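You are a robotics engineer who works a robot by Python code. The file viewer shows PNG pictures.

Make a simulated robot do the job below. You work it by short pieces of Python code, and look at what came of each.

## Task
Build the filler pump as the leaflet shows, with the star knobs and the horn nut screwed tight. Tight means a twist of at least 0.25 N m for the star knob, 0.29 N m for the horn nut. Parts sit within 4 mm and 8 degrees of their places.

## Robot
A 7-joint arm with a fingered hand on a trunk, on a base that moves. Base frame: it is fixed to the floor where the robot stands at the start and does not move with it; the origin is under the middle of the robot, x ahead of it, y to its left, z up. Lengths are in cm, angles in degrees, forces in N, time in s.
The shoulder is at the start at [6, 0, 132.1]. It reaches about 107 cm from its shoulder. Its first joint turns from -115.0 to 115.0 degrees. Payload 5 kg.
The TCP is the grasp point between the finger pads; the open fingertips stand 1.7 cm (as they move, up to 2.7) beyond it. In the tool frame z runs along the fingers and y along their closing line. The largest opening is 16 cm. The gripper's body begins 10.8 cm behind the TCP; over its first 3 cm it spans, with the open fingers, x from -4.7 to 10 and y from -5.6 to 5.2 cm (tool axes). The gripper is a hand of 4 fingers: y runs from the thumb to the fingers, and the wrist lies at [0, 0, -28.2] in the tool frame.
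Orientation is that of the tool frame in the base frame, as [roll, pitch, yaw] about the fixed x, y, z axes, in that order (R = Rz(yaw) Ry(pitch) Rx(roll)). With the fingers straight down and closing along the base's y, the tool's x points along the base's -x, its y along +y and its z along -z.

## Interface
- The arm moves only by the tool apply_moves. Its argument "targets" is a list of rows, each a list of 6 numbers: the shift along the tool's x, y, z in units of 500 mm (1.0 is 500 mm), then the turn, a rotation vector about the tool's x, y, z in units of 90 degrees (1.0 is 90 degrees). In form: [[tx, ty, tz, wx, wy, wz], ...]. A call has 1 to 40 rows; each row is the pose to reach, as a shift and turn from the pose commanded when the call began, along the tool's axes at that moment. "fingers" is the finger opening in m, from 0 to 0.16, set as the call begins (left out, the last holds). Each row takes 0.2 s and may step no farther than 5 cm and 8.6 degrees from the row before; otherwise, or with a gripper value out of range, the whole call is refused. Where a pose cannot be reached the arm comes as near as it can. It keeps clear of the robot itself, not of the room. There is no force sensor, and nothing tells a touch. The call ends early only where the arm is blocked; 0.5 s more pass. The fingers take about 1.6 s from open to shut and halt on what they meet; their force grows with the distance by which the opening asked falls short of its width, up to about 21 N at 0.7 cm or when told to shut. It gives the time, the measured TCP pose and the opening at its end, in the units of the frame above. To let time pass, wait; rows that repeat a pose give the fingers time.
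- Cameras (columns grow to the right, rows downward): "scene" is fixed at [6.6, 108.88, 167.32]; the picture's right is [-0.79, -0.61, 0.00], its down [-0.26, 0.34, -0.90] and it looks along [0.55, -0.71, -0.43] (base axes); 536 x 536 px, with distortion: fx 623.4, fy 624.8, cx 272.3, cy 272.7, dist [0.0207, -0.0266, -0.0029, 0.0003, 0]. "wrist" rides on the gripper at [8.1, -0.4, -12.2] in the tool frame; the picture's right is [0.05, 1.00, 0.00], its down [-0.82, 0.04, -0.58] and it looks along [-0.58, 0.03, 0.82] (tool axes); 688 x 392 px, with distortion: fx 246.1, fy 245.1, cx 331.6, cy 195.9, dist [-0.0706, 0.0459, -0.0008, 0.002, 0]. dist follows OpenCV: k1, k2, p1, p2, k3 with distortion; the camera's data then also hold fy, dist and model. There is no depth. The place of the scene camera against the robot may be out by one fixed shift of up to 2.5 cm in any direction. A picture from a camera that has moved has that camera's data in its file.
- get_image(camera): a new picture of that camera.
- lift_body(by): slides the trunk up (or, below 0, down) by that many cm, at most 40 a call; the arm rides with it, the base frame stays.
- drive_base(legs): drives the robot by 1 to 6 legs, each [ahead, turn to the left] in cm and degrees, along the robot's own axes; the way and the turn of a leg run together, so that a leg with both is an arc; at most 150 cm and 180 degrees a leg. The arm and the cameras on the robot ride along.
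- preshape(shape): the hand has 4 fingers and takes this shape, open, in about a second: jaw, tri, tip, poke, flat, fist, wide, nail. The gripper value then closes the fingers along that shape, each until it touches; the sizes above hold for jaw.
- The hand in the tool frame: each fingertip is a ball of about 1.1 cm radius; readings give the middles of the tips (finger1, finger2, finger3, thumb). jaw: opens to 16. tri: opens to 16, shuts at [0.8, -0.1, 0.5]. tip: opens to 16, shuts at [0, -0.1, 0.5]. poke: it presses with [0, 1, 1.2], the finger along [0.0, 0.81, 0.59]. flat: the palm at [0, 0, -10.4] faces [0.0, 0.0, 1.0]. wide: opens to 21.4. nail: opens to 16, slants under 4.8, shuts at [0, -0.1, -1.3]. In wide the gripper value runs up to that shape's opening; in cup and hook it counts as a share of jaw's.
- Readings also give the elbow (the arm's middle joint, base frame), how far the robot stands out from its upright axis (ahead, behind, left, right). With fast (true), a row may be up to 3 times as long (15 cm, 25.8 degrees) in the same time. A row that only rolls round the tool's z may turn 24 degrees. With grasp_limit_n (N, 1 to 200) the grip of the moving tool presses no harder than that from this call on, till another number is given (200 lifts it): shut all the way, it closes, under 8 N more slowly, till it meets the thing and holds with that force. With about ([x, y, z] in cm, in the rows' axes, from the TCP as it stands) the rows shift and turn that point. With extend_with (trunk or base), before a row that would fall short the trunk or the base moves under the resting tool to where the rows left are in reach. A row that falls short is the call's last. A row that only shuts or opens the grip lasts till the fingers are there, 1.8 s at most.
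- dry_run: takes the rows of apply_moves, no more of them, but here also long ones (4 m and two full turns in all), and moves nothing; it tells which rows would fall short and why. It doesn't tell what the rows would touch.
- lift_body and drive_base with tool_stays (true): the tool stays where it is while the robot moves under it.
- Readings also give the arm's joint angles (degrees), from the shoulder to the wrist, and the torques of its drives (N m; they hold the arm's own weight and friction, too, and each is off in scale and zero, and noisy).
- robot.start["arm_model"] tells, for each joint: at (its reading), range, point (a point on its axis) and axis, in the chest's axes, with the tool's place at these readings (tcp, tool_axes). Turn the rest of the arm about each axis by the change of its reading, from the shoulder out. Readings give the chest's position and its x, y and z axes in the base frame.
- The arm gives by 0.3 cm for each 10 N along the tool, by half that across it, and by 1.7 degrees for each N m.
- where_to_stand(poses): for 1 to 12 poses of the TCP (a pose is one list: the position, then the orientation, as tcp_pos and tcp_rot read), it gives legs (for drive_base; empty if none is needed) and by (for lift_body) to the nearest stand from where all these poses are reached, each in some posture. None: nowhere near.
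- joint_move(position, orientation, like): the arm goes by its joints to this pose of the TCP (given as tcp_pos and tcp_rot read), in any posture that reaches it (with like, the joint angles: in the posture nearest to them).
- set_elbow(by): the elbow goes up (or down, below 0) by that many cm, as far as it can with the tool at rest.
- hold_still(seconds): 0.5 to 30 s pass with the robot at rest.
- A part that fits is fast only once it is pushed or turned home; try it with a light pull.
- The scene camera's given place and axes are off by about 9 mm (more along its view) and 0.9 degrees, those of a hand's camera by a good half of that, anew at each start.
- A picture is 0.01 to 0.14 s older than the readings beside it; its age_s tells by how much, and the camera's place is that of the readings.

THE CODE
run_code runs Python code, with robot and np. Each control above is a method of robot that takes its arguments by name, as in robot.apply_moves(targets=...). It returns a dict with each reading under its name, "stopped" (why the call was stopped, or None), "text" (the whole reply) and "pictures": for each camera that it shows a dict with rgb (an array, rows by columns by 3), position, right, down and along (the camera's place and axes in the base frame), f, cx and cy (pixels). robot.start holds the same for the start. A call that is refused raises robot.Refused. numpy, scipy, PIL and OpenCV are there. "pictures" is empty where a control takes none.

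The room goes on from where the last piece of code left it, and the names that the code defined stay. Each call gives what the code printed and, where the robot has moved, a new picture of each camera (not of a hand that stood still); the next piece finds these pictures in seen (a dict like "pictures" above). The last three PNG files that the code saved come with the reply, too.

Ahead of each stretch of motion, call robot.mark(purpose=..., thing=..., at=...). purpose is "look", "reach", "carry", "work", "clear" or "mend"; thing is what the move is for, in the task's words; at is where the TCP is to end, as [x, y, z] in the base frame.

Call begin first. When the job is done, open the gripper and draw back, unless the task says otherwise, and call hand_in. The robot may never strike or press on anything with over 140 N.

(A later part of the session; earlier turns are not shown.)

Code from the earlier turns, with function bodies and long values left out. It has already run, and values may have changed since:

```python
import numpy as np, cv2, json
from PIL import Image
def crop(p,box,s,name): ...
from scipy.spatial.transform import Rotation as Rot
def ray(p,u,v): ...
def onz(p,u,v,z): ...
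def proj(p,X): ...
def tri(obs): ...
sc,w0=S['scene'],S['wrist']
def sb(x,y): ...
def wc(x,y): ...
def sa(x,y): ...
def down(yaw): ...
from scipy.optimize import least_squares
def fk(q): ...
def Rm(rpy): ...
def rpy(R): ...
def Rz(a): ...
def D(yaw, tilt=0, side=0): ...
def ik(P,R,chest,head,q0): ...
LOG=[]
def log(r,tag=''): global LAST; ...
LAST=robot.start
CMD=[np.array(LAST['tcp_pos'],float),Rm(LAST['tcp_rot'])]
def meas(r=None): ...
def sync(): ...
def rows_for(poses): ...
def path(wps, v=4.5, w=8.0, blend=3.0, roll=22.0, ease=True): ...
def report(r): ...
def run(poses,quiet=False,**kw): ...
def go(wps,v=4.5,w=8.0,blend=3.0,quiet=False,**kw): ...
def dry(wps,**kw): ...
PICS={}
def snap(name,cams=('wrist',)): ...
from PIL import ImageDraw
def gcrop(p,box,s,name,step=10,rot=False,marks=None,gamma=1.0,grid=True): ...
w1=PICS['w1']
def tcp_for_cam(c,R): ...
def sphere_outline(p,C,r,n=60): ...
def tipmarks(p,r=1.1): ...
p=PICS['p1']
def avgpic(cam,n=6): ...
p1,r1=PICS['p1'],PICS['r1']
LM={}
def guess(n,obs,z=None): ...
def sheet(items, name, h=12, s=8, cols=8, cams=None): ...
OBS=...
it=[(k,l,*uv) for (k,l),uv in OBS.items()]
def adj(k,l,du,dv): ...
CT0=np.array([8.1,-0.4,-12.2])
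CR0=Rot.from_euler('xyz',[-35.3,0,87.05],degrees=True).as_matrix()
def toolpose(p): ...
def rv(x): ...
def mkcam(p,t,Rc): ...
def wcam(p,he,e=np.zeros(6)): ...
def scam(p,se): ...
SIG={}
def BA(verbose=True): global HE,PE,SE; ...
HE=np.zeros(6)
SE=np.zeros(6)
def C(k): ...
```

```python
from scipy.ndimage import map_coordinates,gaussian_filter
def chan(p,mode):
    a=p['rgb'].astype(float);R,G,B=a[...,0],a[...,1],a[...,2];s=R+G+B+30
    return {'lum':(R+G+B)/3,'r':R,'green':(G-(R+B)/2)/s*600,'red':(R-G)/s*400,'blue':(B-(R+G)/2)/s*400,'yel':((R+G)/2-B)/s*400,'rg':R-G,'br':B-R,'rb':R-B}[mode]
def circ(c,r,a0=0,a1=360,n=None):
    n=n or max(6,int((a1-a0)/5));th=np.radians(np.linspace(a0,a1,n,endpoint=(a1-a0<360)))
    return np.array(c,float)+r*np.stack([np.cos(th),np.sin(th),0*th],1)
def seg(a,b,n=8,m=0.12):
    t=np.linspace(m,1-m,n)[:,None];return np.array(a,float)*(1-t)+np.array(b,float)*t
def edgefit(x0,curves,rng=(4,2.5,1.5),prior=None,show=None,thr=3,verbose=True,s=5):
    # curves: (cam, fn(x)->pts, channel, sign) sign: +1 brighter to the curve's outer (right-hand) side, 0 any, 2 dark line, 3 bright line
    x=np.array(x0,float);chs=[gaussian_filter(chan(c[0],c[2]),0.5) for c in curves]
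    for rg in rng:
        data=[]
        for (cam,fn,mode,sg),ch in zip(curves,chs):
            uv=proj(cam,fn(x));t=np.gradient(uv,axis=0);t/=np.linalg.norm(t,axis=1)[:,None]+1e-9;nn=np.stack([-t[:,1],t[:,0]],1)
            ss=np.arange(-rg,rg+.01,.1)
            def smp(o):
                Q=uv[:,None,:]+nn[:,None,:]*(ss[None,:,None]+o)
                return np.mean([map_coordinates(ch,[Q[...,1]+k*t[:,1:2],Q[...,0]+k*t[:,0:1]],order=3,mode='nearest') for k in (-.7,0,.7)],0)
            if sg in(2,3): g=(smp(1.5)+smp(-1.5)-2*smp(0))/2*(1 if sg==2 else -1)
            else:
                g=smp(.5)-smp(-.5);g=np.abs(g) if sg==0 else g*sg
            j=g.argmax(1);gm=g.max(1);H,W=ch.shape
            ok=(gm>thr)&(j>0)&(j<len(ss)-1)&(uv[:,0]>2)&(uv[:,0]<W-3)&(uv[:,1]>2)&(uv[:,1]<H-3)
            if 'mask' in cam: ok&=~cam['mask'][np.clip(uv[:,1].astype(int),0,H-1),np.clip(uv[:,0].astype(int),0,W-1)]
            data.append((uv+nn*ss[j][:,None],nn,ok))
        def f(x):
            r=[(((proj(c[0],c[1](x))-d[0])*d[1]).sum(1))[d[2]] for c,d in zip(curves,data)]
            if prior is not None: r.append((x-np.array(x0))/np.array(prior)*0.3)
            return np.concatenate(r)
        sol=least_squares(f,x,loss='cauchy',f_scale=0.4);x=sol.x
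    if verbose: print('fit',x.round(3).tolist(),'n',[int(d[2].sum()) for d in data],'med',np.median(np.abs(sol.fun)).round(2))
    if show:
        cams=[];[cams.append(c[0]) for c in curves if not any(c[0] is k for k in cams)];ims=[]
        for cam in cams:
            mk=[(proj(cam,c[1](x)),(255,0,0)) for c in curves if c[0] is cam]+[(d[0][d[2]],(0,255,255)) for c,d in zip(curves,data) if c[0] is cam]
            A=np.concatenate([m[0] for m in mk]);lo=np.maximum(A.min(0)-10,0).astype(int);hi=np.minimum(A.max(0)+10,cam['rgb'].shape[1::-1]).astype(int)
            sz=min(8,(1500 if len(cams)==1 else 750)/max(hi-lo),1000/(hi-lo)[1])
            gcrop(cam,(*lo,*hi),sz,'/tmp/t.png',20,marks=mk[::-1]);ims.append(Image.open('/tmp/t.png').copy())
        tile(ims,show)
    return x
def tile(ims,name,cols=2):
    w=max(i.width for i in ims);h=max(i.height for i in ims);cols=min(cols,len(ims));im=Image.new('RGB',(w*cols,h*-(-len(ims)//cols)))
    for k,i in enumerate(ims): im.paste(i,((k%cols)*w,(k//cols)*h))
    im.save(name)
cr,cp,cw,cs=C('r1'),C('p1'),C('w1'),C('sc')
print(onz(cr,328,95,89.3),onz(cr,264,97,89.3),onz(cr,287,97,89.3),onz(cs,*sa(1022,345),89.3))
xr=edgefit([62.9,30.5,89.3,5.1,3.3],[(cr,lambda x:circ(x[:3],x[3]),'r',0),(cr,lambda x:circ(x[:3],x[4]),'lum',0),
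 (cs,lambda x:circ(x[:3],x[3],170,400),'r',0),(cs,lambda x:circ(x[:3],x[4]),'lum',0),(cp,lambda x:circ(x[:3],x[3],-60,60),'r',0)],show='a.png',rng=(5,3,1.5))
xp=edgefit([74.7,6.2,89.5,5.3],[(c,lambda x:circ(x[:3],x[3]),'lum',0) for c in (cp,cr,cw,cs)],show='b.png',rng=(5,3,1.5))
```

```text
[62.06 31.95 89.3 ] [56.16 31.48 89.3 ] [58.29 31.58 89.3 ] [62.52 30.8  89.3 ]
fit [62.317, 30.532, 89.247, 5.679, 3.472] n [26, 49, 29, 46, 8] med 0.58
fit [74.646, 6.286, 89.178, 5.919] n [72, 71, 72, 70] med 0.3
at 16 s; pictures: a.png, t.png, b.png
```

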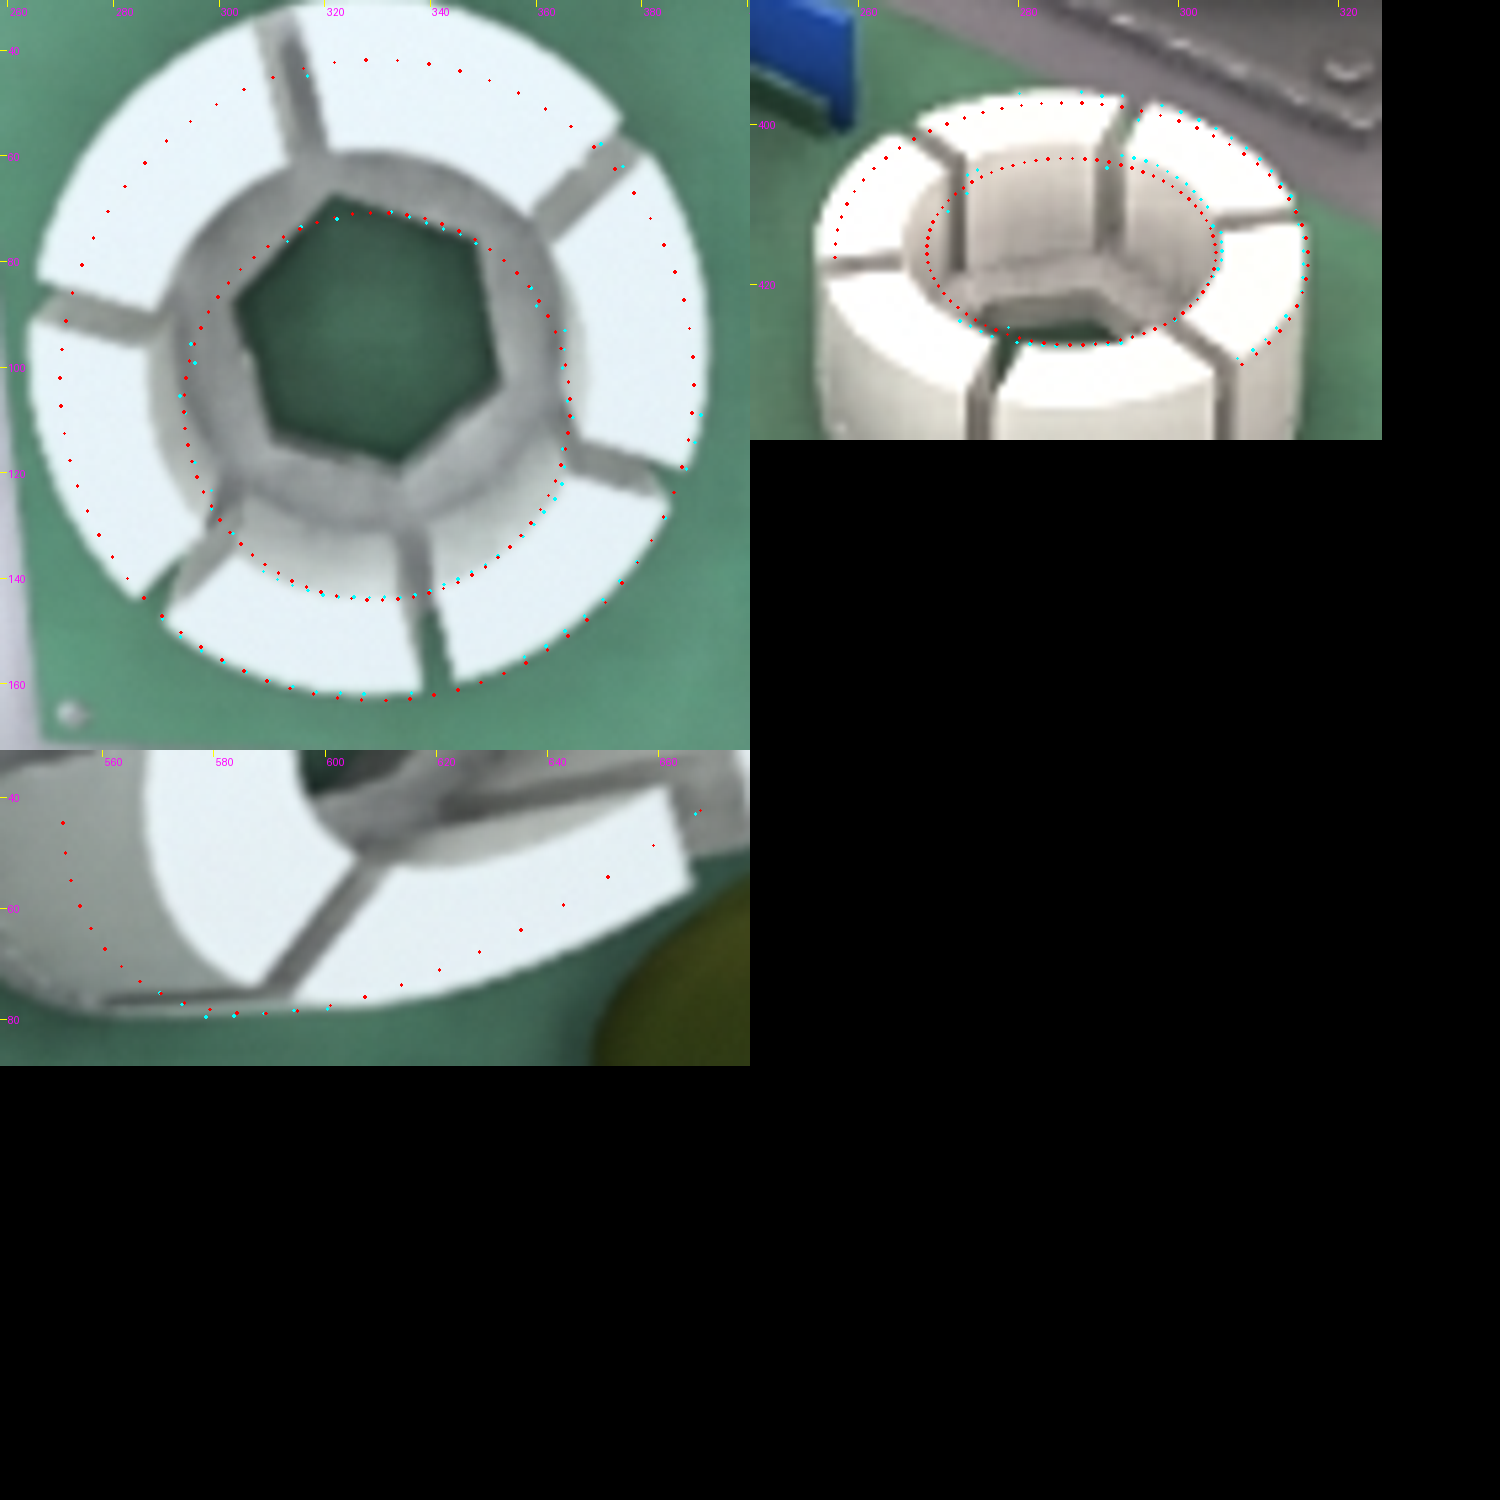

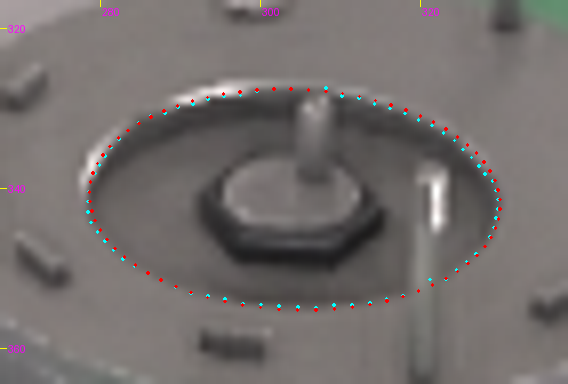

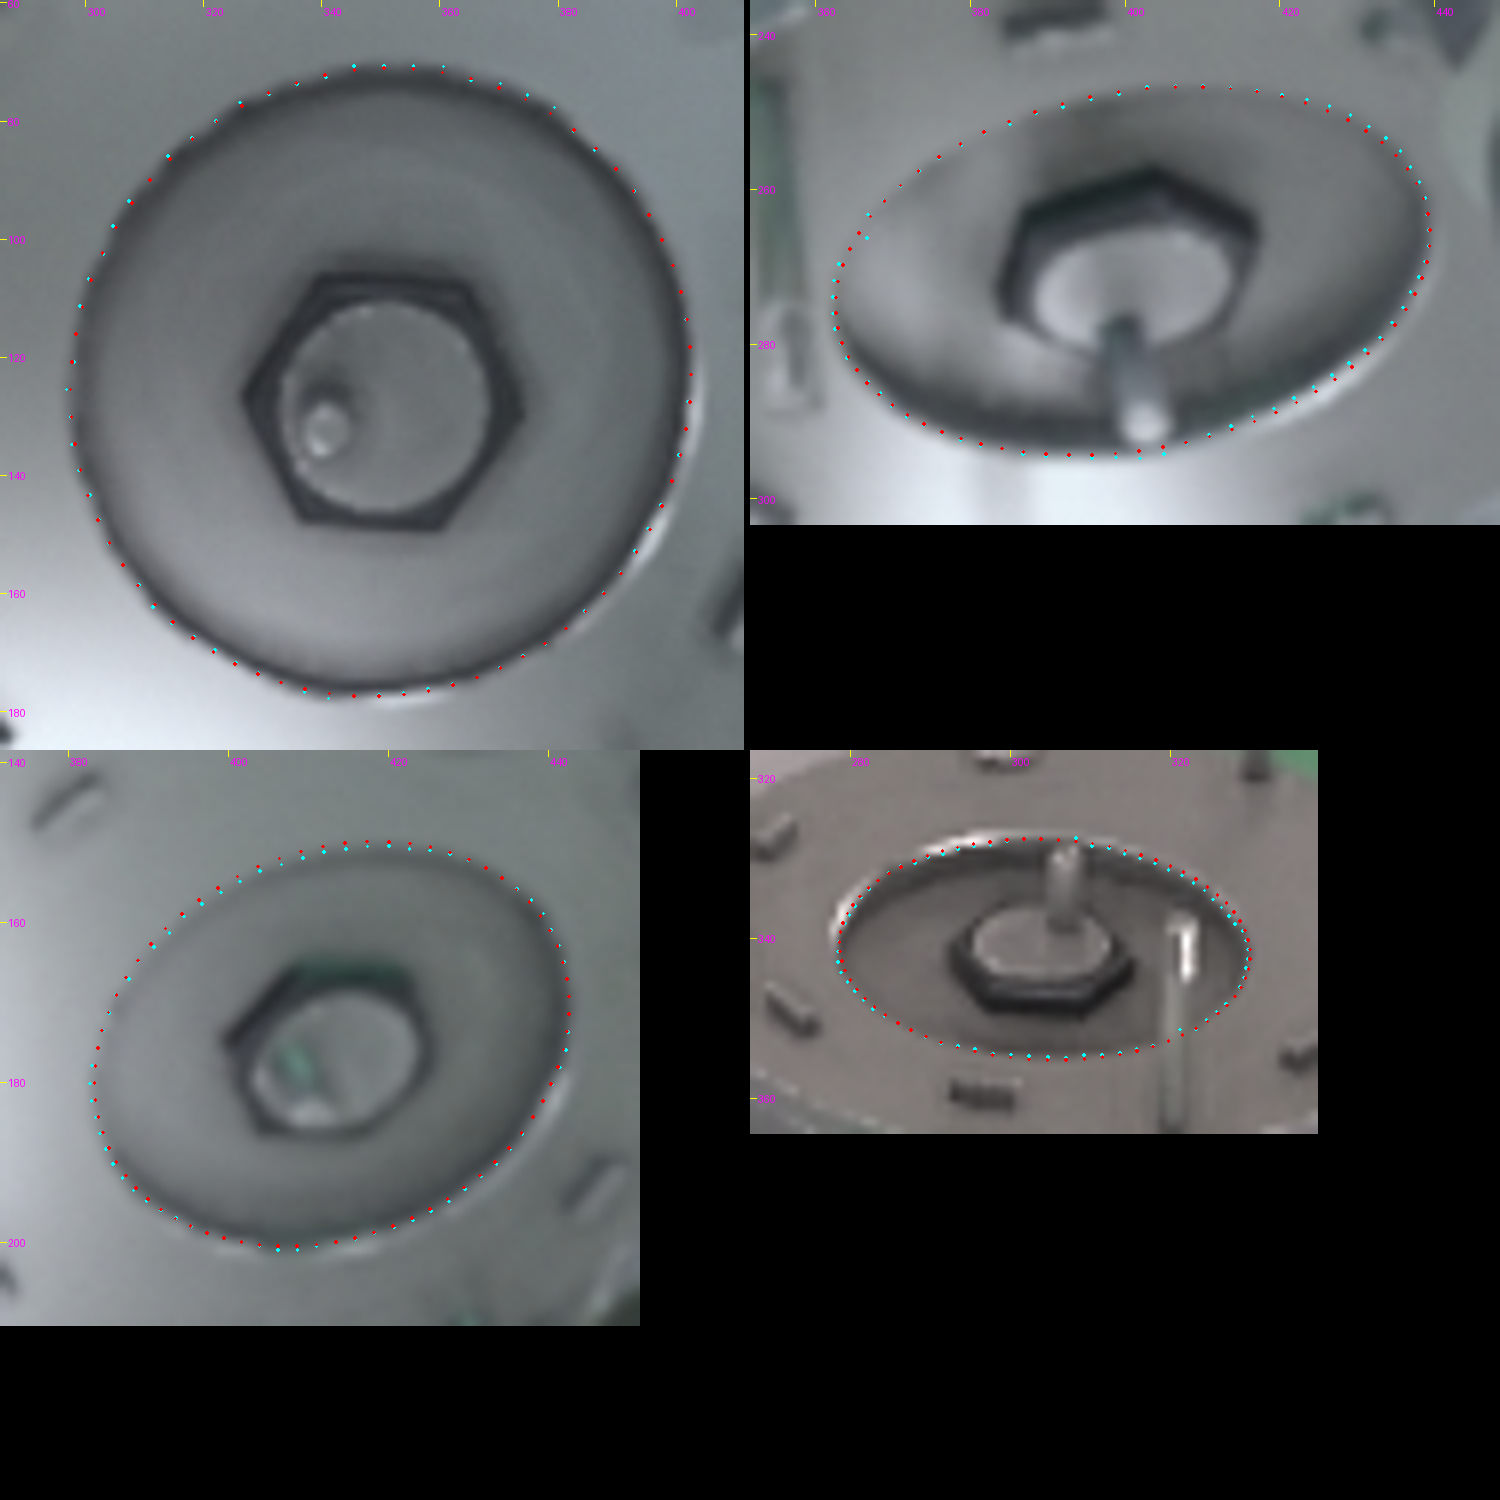

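```python
import inspect,io
_g=gcrop
def gcrop(p,box,s,name,step=10,rot=False,marks=None,gamma=1.0,grid=True):
    rgb=p['rgb'] if isinstance(p,dict) else p
    if gamma!=1.0: rgb=(255*(rgb/255.)**gamma).astype(np.uint8)
    box=tuple(int(b) for b in box)
    im=Image.fromarray(rgb).crop(box)
    im=im.resize((int(im.width*s),int(im.height*s)),Image.BICUBIC)
    sx,sy=im.width/(box[2]-box[0]),im.height/(box[3]-box[1])
    d=ImageDraw.Draw(im)
    X=lambda u:(u-box[0]+.5)*sx-.5
    Y=lambda v:(v-box[1]+.5)*sy-.5
    if grid:
        for u in range(-(-box[0]//step)*step,box[2],step):
            d.line([X(u),0,X(u),6],fill=(255,255,0));d.text((X(u)+2,6),str(u),fill=(255,0,255))
        for v in range(-(-box[1]//step)*step,box[3],step):
            d.line([0,Y(v),6,Y(v)],fill=(255,255,0));d.text((8,Y(v)-5),str(v),fill=(255,0,255))
    if marks is not None:
        for m in marks:
            if isinstance(m,tuple): m,col=m
            else: col=(255,0,0)
            for u,v in np.atleast_2d(m): d.ellipse([X(u)-.9,Y(v)-.9,X(u)+1.9,Y(v)+1.9],fill=col)
    if rot: im=im.rotate(180)
    if name=='/tmp/t.png': im.save('/tmp/t.png',format='BMP') if False else _TMP.append(im)
    elif name: im.save(name)
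    return im
_TMP=[]
def overlay(pairs,name=None,pad=10,size=750,maxs=8,gamma=1.0,cols=2):
    # pairs: list of (cam,[pts3d or (pts3d,col) or 2d points])
    ims=[]
    for cam,L in pairs:
        mk=[]
        for m in L:
            m,col=m if isinstance(m,tuple) else (m,(255,0,0));m=np.atleast_2d(m)
            if len(m): mk.append((proj(cam,m) if m.shape[1]==3 else m,col))
        A=np.concatenate([m[0] for m in mk]);lo=np.maximum(A.min(0)-pad,0).astype(int);hi=np.minimum(A.max(0)+pad,cam['rgb'].shape[1::-1]).astype(int)
        if (hi-lo).min()<5: continue
        sz=min(maxs,(size*1.6 if len(pairs)==1 else size)/max(hi-lo))
        ims.append(gcrop(cam,(*lo,*hi),sz,None,10 if sz>5 else 20,marks=mk,gamma=gamma))
    tile(ims,name,cols)
def edgefit(x0,curves,rng=(4,2.5,1.5),prior=None,show=None,thr=3,verbose=True,pad=10,gamma=1.0):
    x=np.array(x0,float);chs=[gaussian_filter(chan(c[0],c[2]),0.5) for c in curves]
    for rg in rng:
        data=[]
        for (cam,fn,mode,sg),ch in zip(curves,chs):
            uv=proj(cam,fn(x));t=np.gradient(uv,axis=0);t/=np.linalg.norm(t,axis=1)[:,None]+1e-9;nn=np.stack([-t[:,1],t[:,0]],1)
            ss=np.arange(-rg,rg+.01,.1);co=__import__('scipy.ndimage').ndimage.spline_filter(ch,mode='nearest')
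            def smp(o):
                Q=uv[:,None,:]+nn[:,None,:]*(ss[None,:,None]+o)
                return np.mean([map_coordinates(co,[Q[...,1]+k*t[:,1:2],Q[...,0]+k*t[:,0:1]],order=3,mode='nearest',prefilter=False) for k in (-.7,0,.7)],0)
            if sg in(2,3): g=(smp(1.5)+smp(-1.5)-2*smp(0))/2*(1 if sg==2 else -1)
            else:
                g=smp(.5)-smp(-.5);g=np.abs(g) if sg==0 else g*sg   # +1: brighter outside a circ()
            j=g.argmax(1);gm=g.max(1);H,W=ch.shape
            ok=(gm>thr)&(j>0)&(j<len(ss)-1)&(uv[:,0]>2)&(uv[:,0]<W-3)&(uv[:,1]>2)&(uv[:,1]<H-3)
            if 'mask' in cam: ok&=~cam['mask'][np.clip(uv[:,1].astype(int),0,H-1),np.clip(uv[:,0].astype(int),0,W-1)]
            data.append((uv+nn*ss[j][:,None],nn,ok))
        def f(x):
            r=[(((proj(c[0],c[1](x))-d[0])*d[1]).sum(1))[d[2]] for c,d in zip(curves,data)]
            if prior is not None: r.append((x-np.array(x0))/np.array(prior)*0.3)
            return np.concatenate(r)
        sol=least_squares(f,x,loss='cauchy',f_scale=0.4 if rg<3 else 1.0);x=sol.x
    if verbose: print('fit',x.round(3).tolist(),'n',[int(d[2].sum()) for d in data][:14],'med',np.median(np.abs(sol.fun)).round(2))
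    if show:
        cams=[];[cams.append(c[0]) for c in curves if not any(c[0] is k for k in cams)]
        overlay([(cam,[(d[0][d[2]],(0,255,255)) for c,d in zip(curves,data) if c[0] is cam]+[c[1](x) for c in curves if c[0] is cam]) for cam in cams],show,pad=pad,gamma=gamma)
    return x
xr=edgefit([62.1,31.5,89.5,5.8,3.7],[(cr,lambda x:circ(x[:3],x[3]),'r',-1),(cr,lambda x:circ(x[:3],x[4]),'r',1),
 (cs,lambda x:circ(x[:3],x[3]),'r',-1),(cs,lambda x:circ(x[:3],x[4]),'r',1),(cp,lambda x:circ(x[:3],x[3],-100,60),'r',-1),(cp,lambda x:circ(x[:3],x[4],-100,60),'r',1)],rng=(7,4,1.5))
def pol(c,r,a,z=None):
    return np.array([c[0]+r*np.cos(np.radians(a)),c[1]+r*np.sin(np.radians(a)),c[2] if z is None else z])
def slotedge(c,a,r0,r1,off):
    n=np.array([-np.sin(np.radians(a)),np.cos(np.radians(a)),0])
    return seg(pol(c,r0,a)+off*n,pol(c,r1,a)+off*n,6)
a0=np.degrees(np.arctan2(*(onz(cr,341.5,160,xr[2])-xr[:3])[1::-1]))%60;print(a0)
def rotorcurves(cam,ks=range(6),arc=(0,360),ch='r'):
    L=[(cam,lambda x:circ(x[:3],x[3],*arc),ch,-1),(cam,lambda x:circ(x[:3],x[4],*arc),ch,1)]
    for k in ks:
        L+=[(cam,lambda x,k=k:slotedge(x[:3],x[5]+60*k,x[4],x[3],x[6]/2),ch,-1),(cam,lambda x,k=k:slotedge(x[:3],x[5]+60*k,x[4],x[3],-x[6]/2),ch,1)]
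    return L
xr=edgefit(list(xr)+[a0,.65],rotorcurves(cr)+rotorcurves(cs)+rotorcurves(cp,[0,5],(-100,60))+rotorcurves(cw,[2,3],(100,260)),rng=(2.5,1.5),show='a.png')
def hexc(cam,ch,sg,ks=range(6)): return [(cam,lambda x,k=k:seg(pol(x[:3],x[3],x[4]+60*k),pol(x[:3],x[3],x[4]+60*k+60)),ch,sg) for k in ks]
xh=edgefit([74.65,6.29,88.8,2.7,30],hexc(cp,'lum',1),prior=[1,1,.001,1,10],rng=(3,1.5))
xh2=edgefit([*xr[:2],86.0,2.7,a0],hexc(cr,'r',1),prior=[1,1,.001,1,10],rng=(3,1.5))
xb=edgefit([74.65,6.29,89.2,1.9],[(c,lambda x:circ(x[:3],x[3]),'lum',-1) for c in (cp,cr,cw,cs)],rng=(3,1.5),show='b.png',pad=16)
```

```text
fit [62.116, 31.226, 90.042, 5.819, 3.784] n [72, 66, 72, 68, 25, 26] med 0.18
46.870816448218065
fit [62.119, 31.228, 90.059, 5.815, 3.782, 47.088, 0.658] n [72, 66, 6, 6, 6, 6, 6, 6, 5, 6, 6, 6, 6, 6] med 0.2
fit [74.672, 6.354, 88.8, 2.837, 30.085] n [8, 8, 8, 8, 8, 8] med 0.08
fit [62.127, 31.115, 86.0, 2.821, 47.078] n [8, 8, 8, 4, 7, 8] med 0.09
fit [74.671, 6.342, 89.28, 1.98] n [72, 68, 72, 67] med 0.16
at 16 s; pictures: a.png, b.png
```

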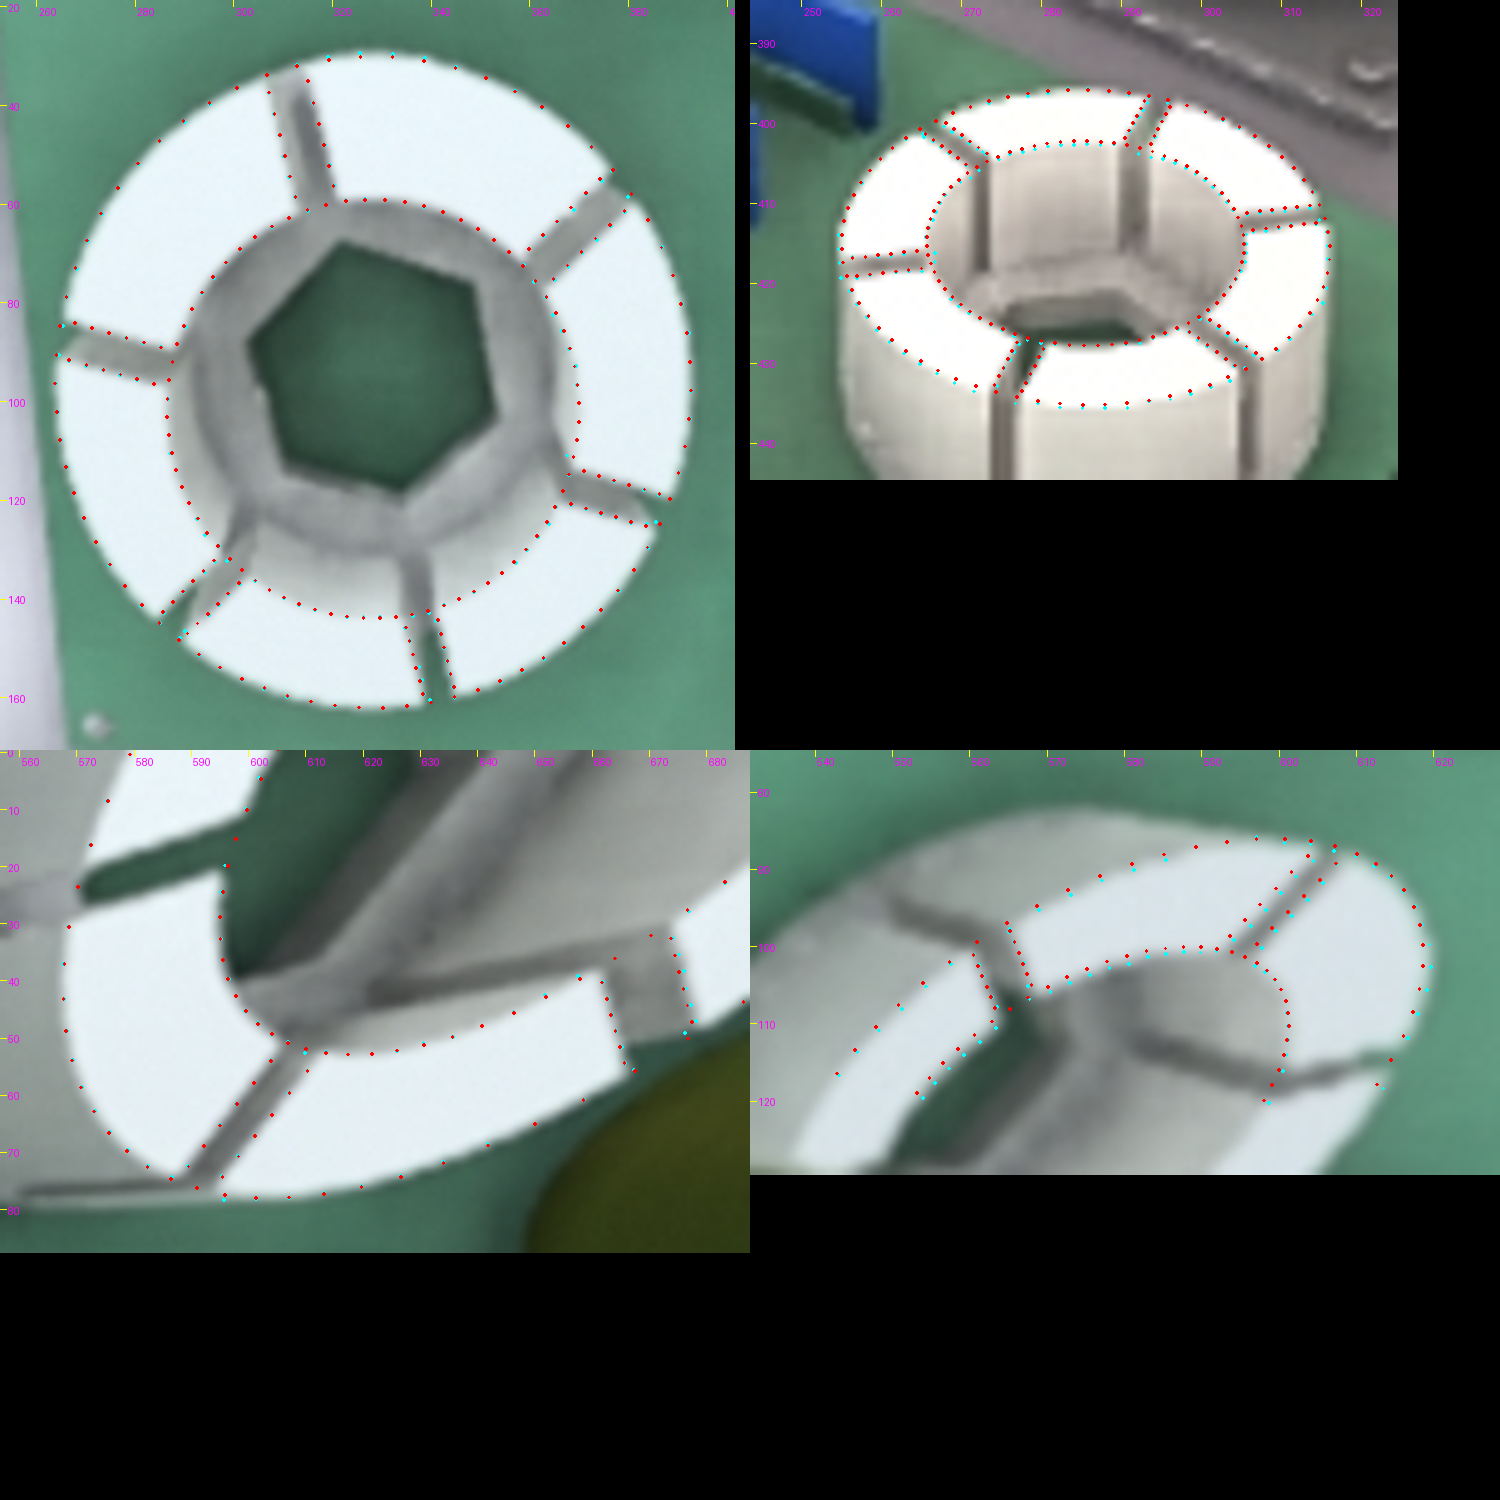

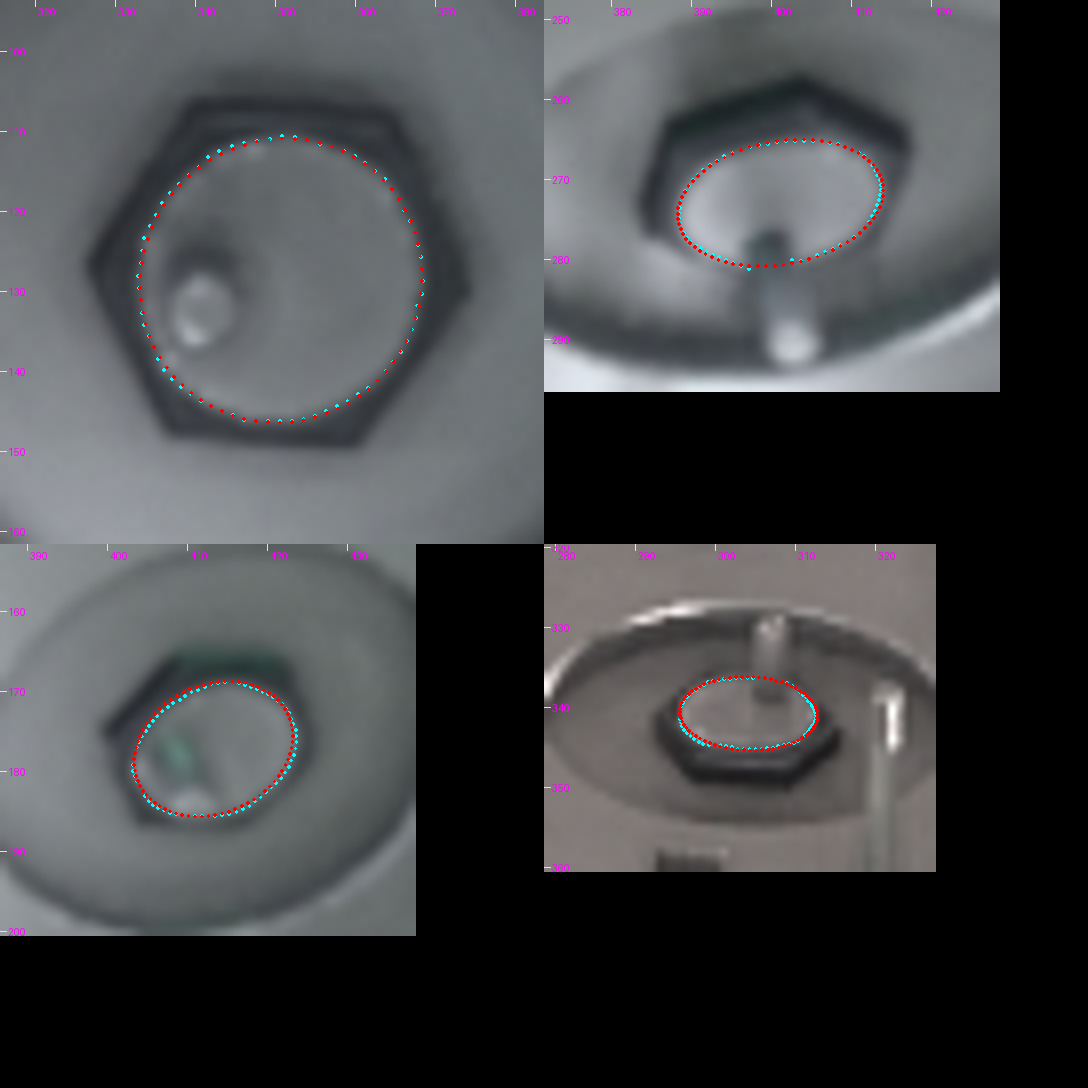

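```python
def stay(n=1): return [(CMD[0].copy(),CMD[1].copy())]*n
def grip(w,f=None,n=1,quiet=False):
    kw=dict(fingers=w/100)
    if f: kw['grasp_limit_n']=f
    r=run(stay(n),quiet=quiet,**kw);print('   tips',r['fingertips']);return r
def tcp_for(g,R,off=(0,-0.1,0)): return np.array(g,float)-R@np.array(off)
R=D(90);P=tcp_for([62.12,31.23,89.1],R)
robot.mark(purpose="reach",thing="rotor",at=P.tolist())
go([(P+[0,0,6],R),(P,R)],v=3.5)
snap('r2')
grip(0,16)
snap('r3',('wrist','scene'))
```

```text
t 17.7 tcp [62.18 31.36 88.95] rot [179.9   0.3  90.1] err [-0.04  0.13 -0.15] [-0.3 -0.1  0.1] w 13.39 stop None
   q [-29.  49. -13. 122.  40.  16. -28.] tq [  0.77 -26.19  -1.53  -3.88  -0.27   0.03  -0.01] chest [15.62, 19.7, 132.07]
t 23.5 tcp [62.14 31.35 88.96] rot [179.8   0.2  90.1] err [-0.08  0.12 -0.14] [-0.2 -0.2  0.1] w 7.47 stop None
   q [-29.  49. -13. 122.  40.  15. -28.] tq [  1.01 -26.79  -2.01  -4.73  -0.34  -0.36  -0.03] chest [15.62, 19.69, 132.07]
   tips [[2.97, 0.29, 0.31], [0.0, 5.94, 0.68], [-2.96, 7.16, 0.67], [-0.02, -4.94, 0.39]]
at 23 s; pictures: scene, wrist
```

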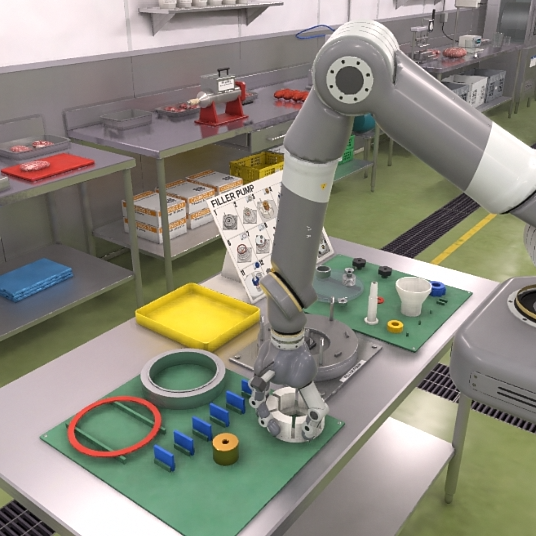

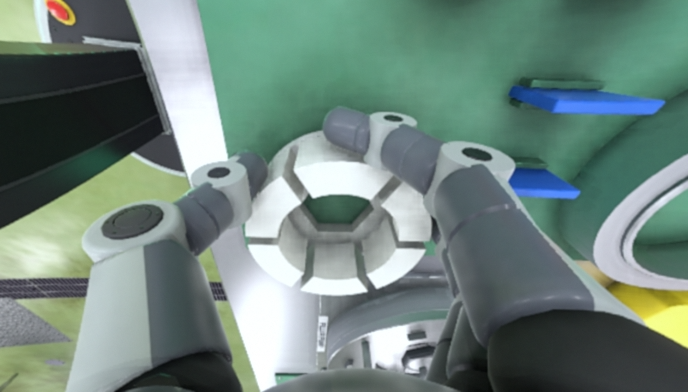

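```python
c2,c3,c3s=C('r2'),C('r3'),C('r3_s')
print(onz(c3,337,218,90.06),onz(c3,245,243,90.06),onz(c3,431,243,90.06))
gcrop(c2,(130,40,560,340),3,'a.png',20)
gcrop(c3,(150,80,520,340),3.5,'b.png',20,marks=tipmarks(dict(c3,tcp=c3['tool'])))
gcrop(c3s,(220,320,360,470),7,'c.png',20)
print(LAST['text'])
```

```text
[62.42 29.4  90.06] [56.65 26.95 90.06] [68.67 27.56 90.06]
time: 23.5
tcp_pos: [62.14, 31.35, 88.96]
tcp_rot: [179.8, 0.2, 90.1]
gripper_width: 7.47
shape: jaw
fingertips: [[2.97, 0.29, 0.31], [0.0, 5.94, 0.68], [-2.96, 7.16, 0.67], [-0.02, -4.94, 0.39]]
joint angles: [-28.7, 48.8, -12.6, 122.2, 40.3, 15.4, -27.6]
joint torques: [1.01, -26.79, -2.01, -4.73, -0.34, -0.36, -0.03]
elbow: [50.04, 34.06, 154.74]
joints allow a turn about the tool's z of: [240.0, -240.0]
trunk travel left (down, up): [-93.0, 6.0]
robot x, y, heading: [15.48, 19.67, -0.5]
stands out: [55.5, 30.2, 34.5, 34.5]
chest position: [15.62, 19.69, 132.07]
chest axes: [[1.0, -0.0094, -0.0001], [0.0094, 1.0, -0.0002], [0.0001, 0.0002, 1.0]]
at 23 s; pictures: a.png, b.png, c.png
```

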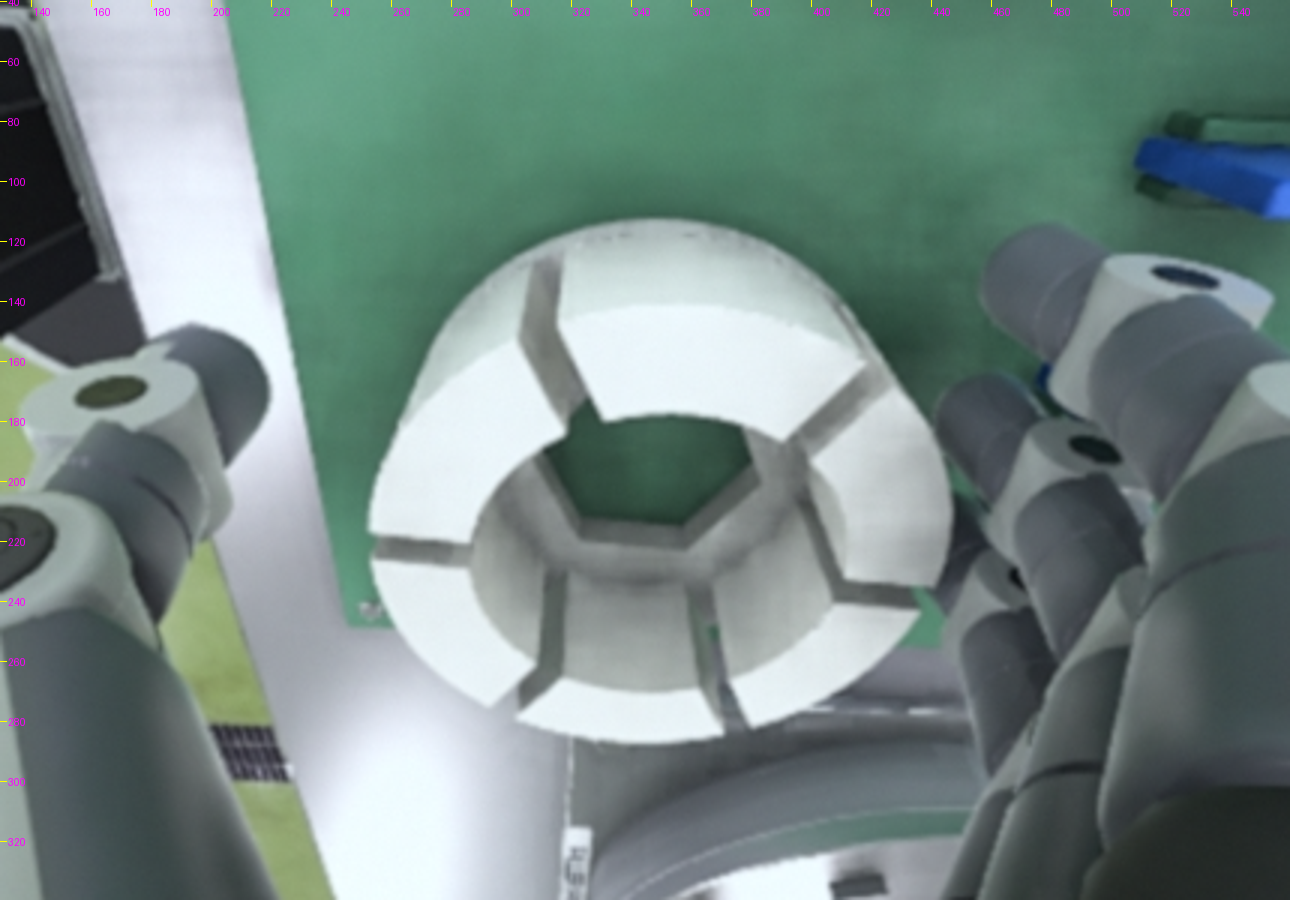

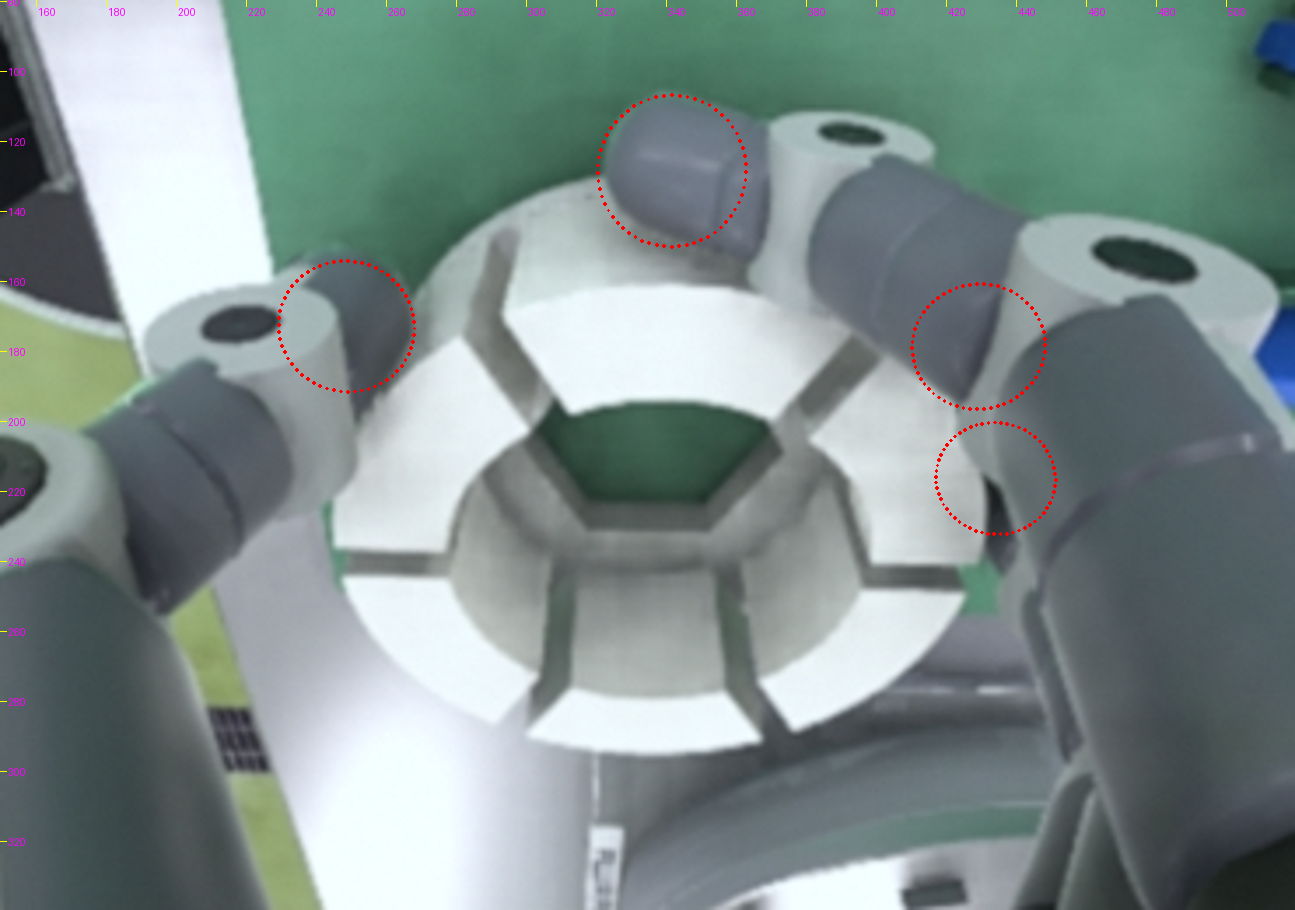

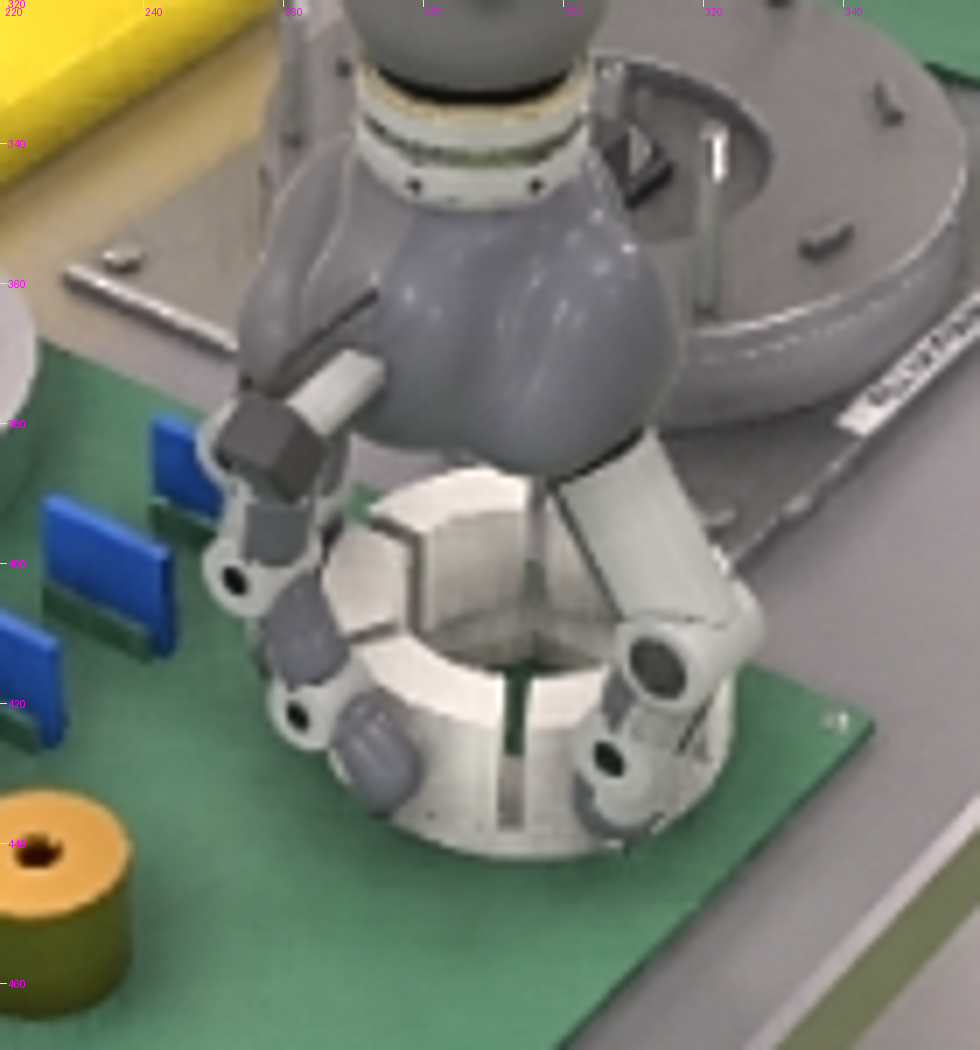

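```python
L=[circ(xr[:3],xr[3]),circ(xr[:3],xr[4]),(np.array([LM[k] for k in ('sL1','b2','b1','st2')]),(0,0,255))]
print(c2['position'],c2['tool'],PICS['r2']['position'],PICS['r2']['age_s'])
overlay([(c2,L),(c3,L),(C('r3_s'),L[:2]),(cr,L)],'a.png',pad=25)
for l in LOG[-3:]: print(l['time'],l['tcp_pos'],l['fingertips'])
```

```text
[ 61.48  38.85 101.07] (array([62.08, 31.34, 88.94]), array([[-0.,  1.,  0.],
       [ 1.,  0., -0.],
       [-0.,  0., -1.]])) [ 61.49  39.45 101.09] 0.027
16.2 [62.54, 29.95, 100.73] [[3.07, 7.86, 0.58], [0.01, 7.73, 0.66], [-3.01, 7.77, 0.65], [0.05, -8.02, 0.45]]
17.7 [62.18, 31.36, 88.95] [[3.07, 7.86, 0.58], [0.01, 7.73, 0.66], [-2.98, 7.99, 0.61], [0.05, -8.02, 0.45]]
23.5 [62.14, 31.35, 88.96] [[2.97, 0.29, 0.31], [0.0, 5.94, 0.68], [-2.96, 7.16, 0.67], [-0.02, -4.94, 0.39]]
at 23 s; pictures: a.png
```

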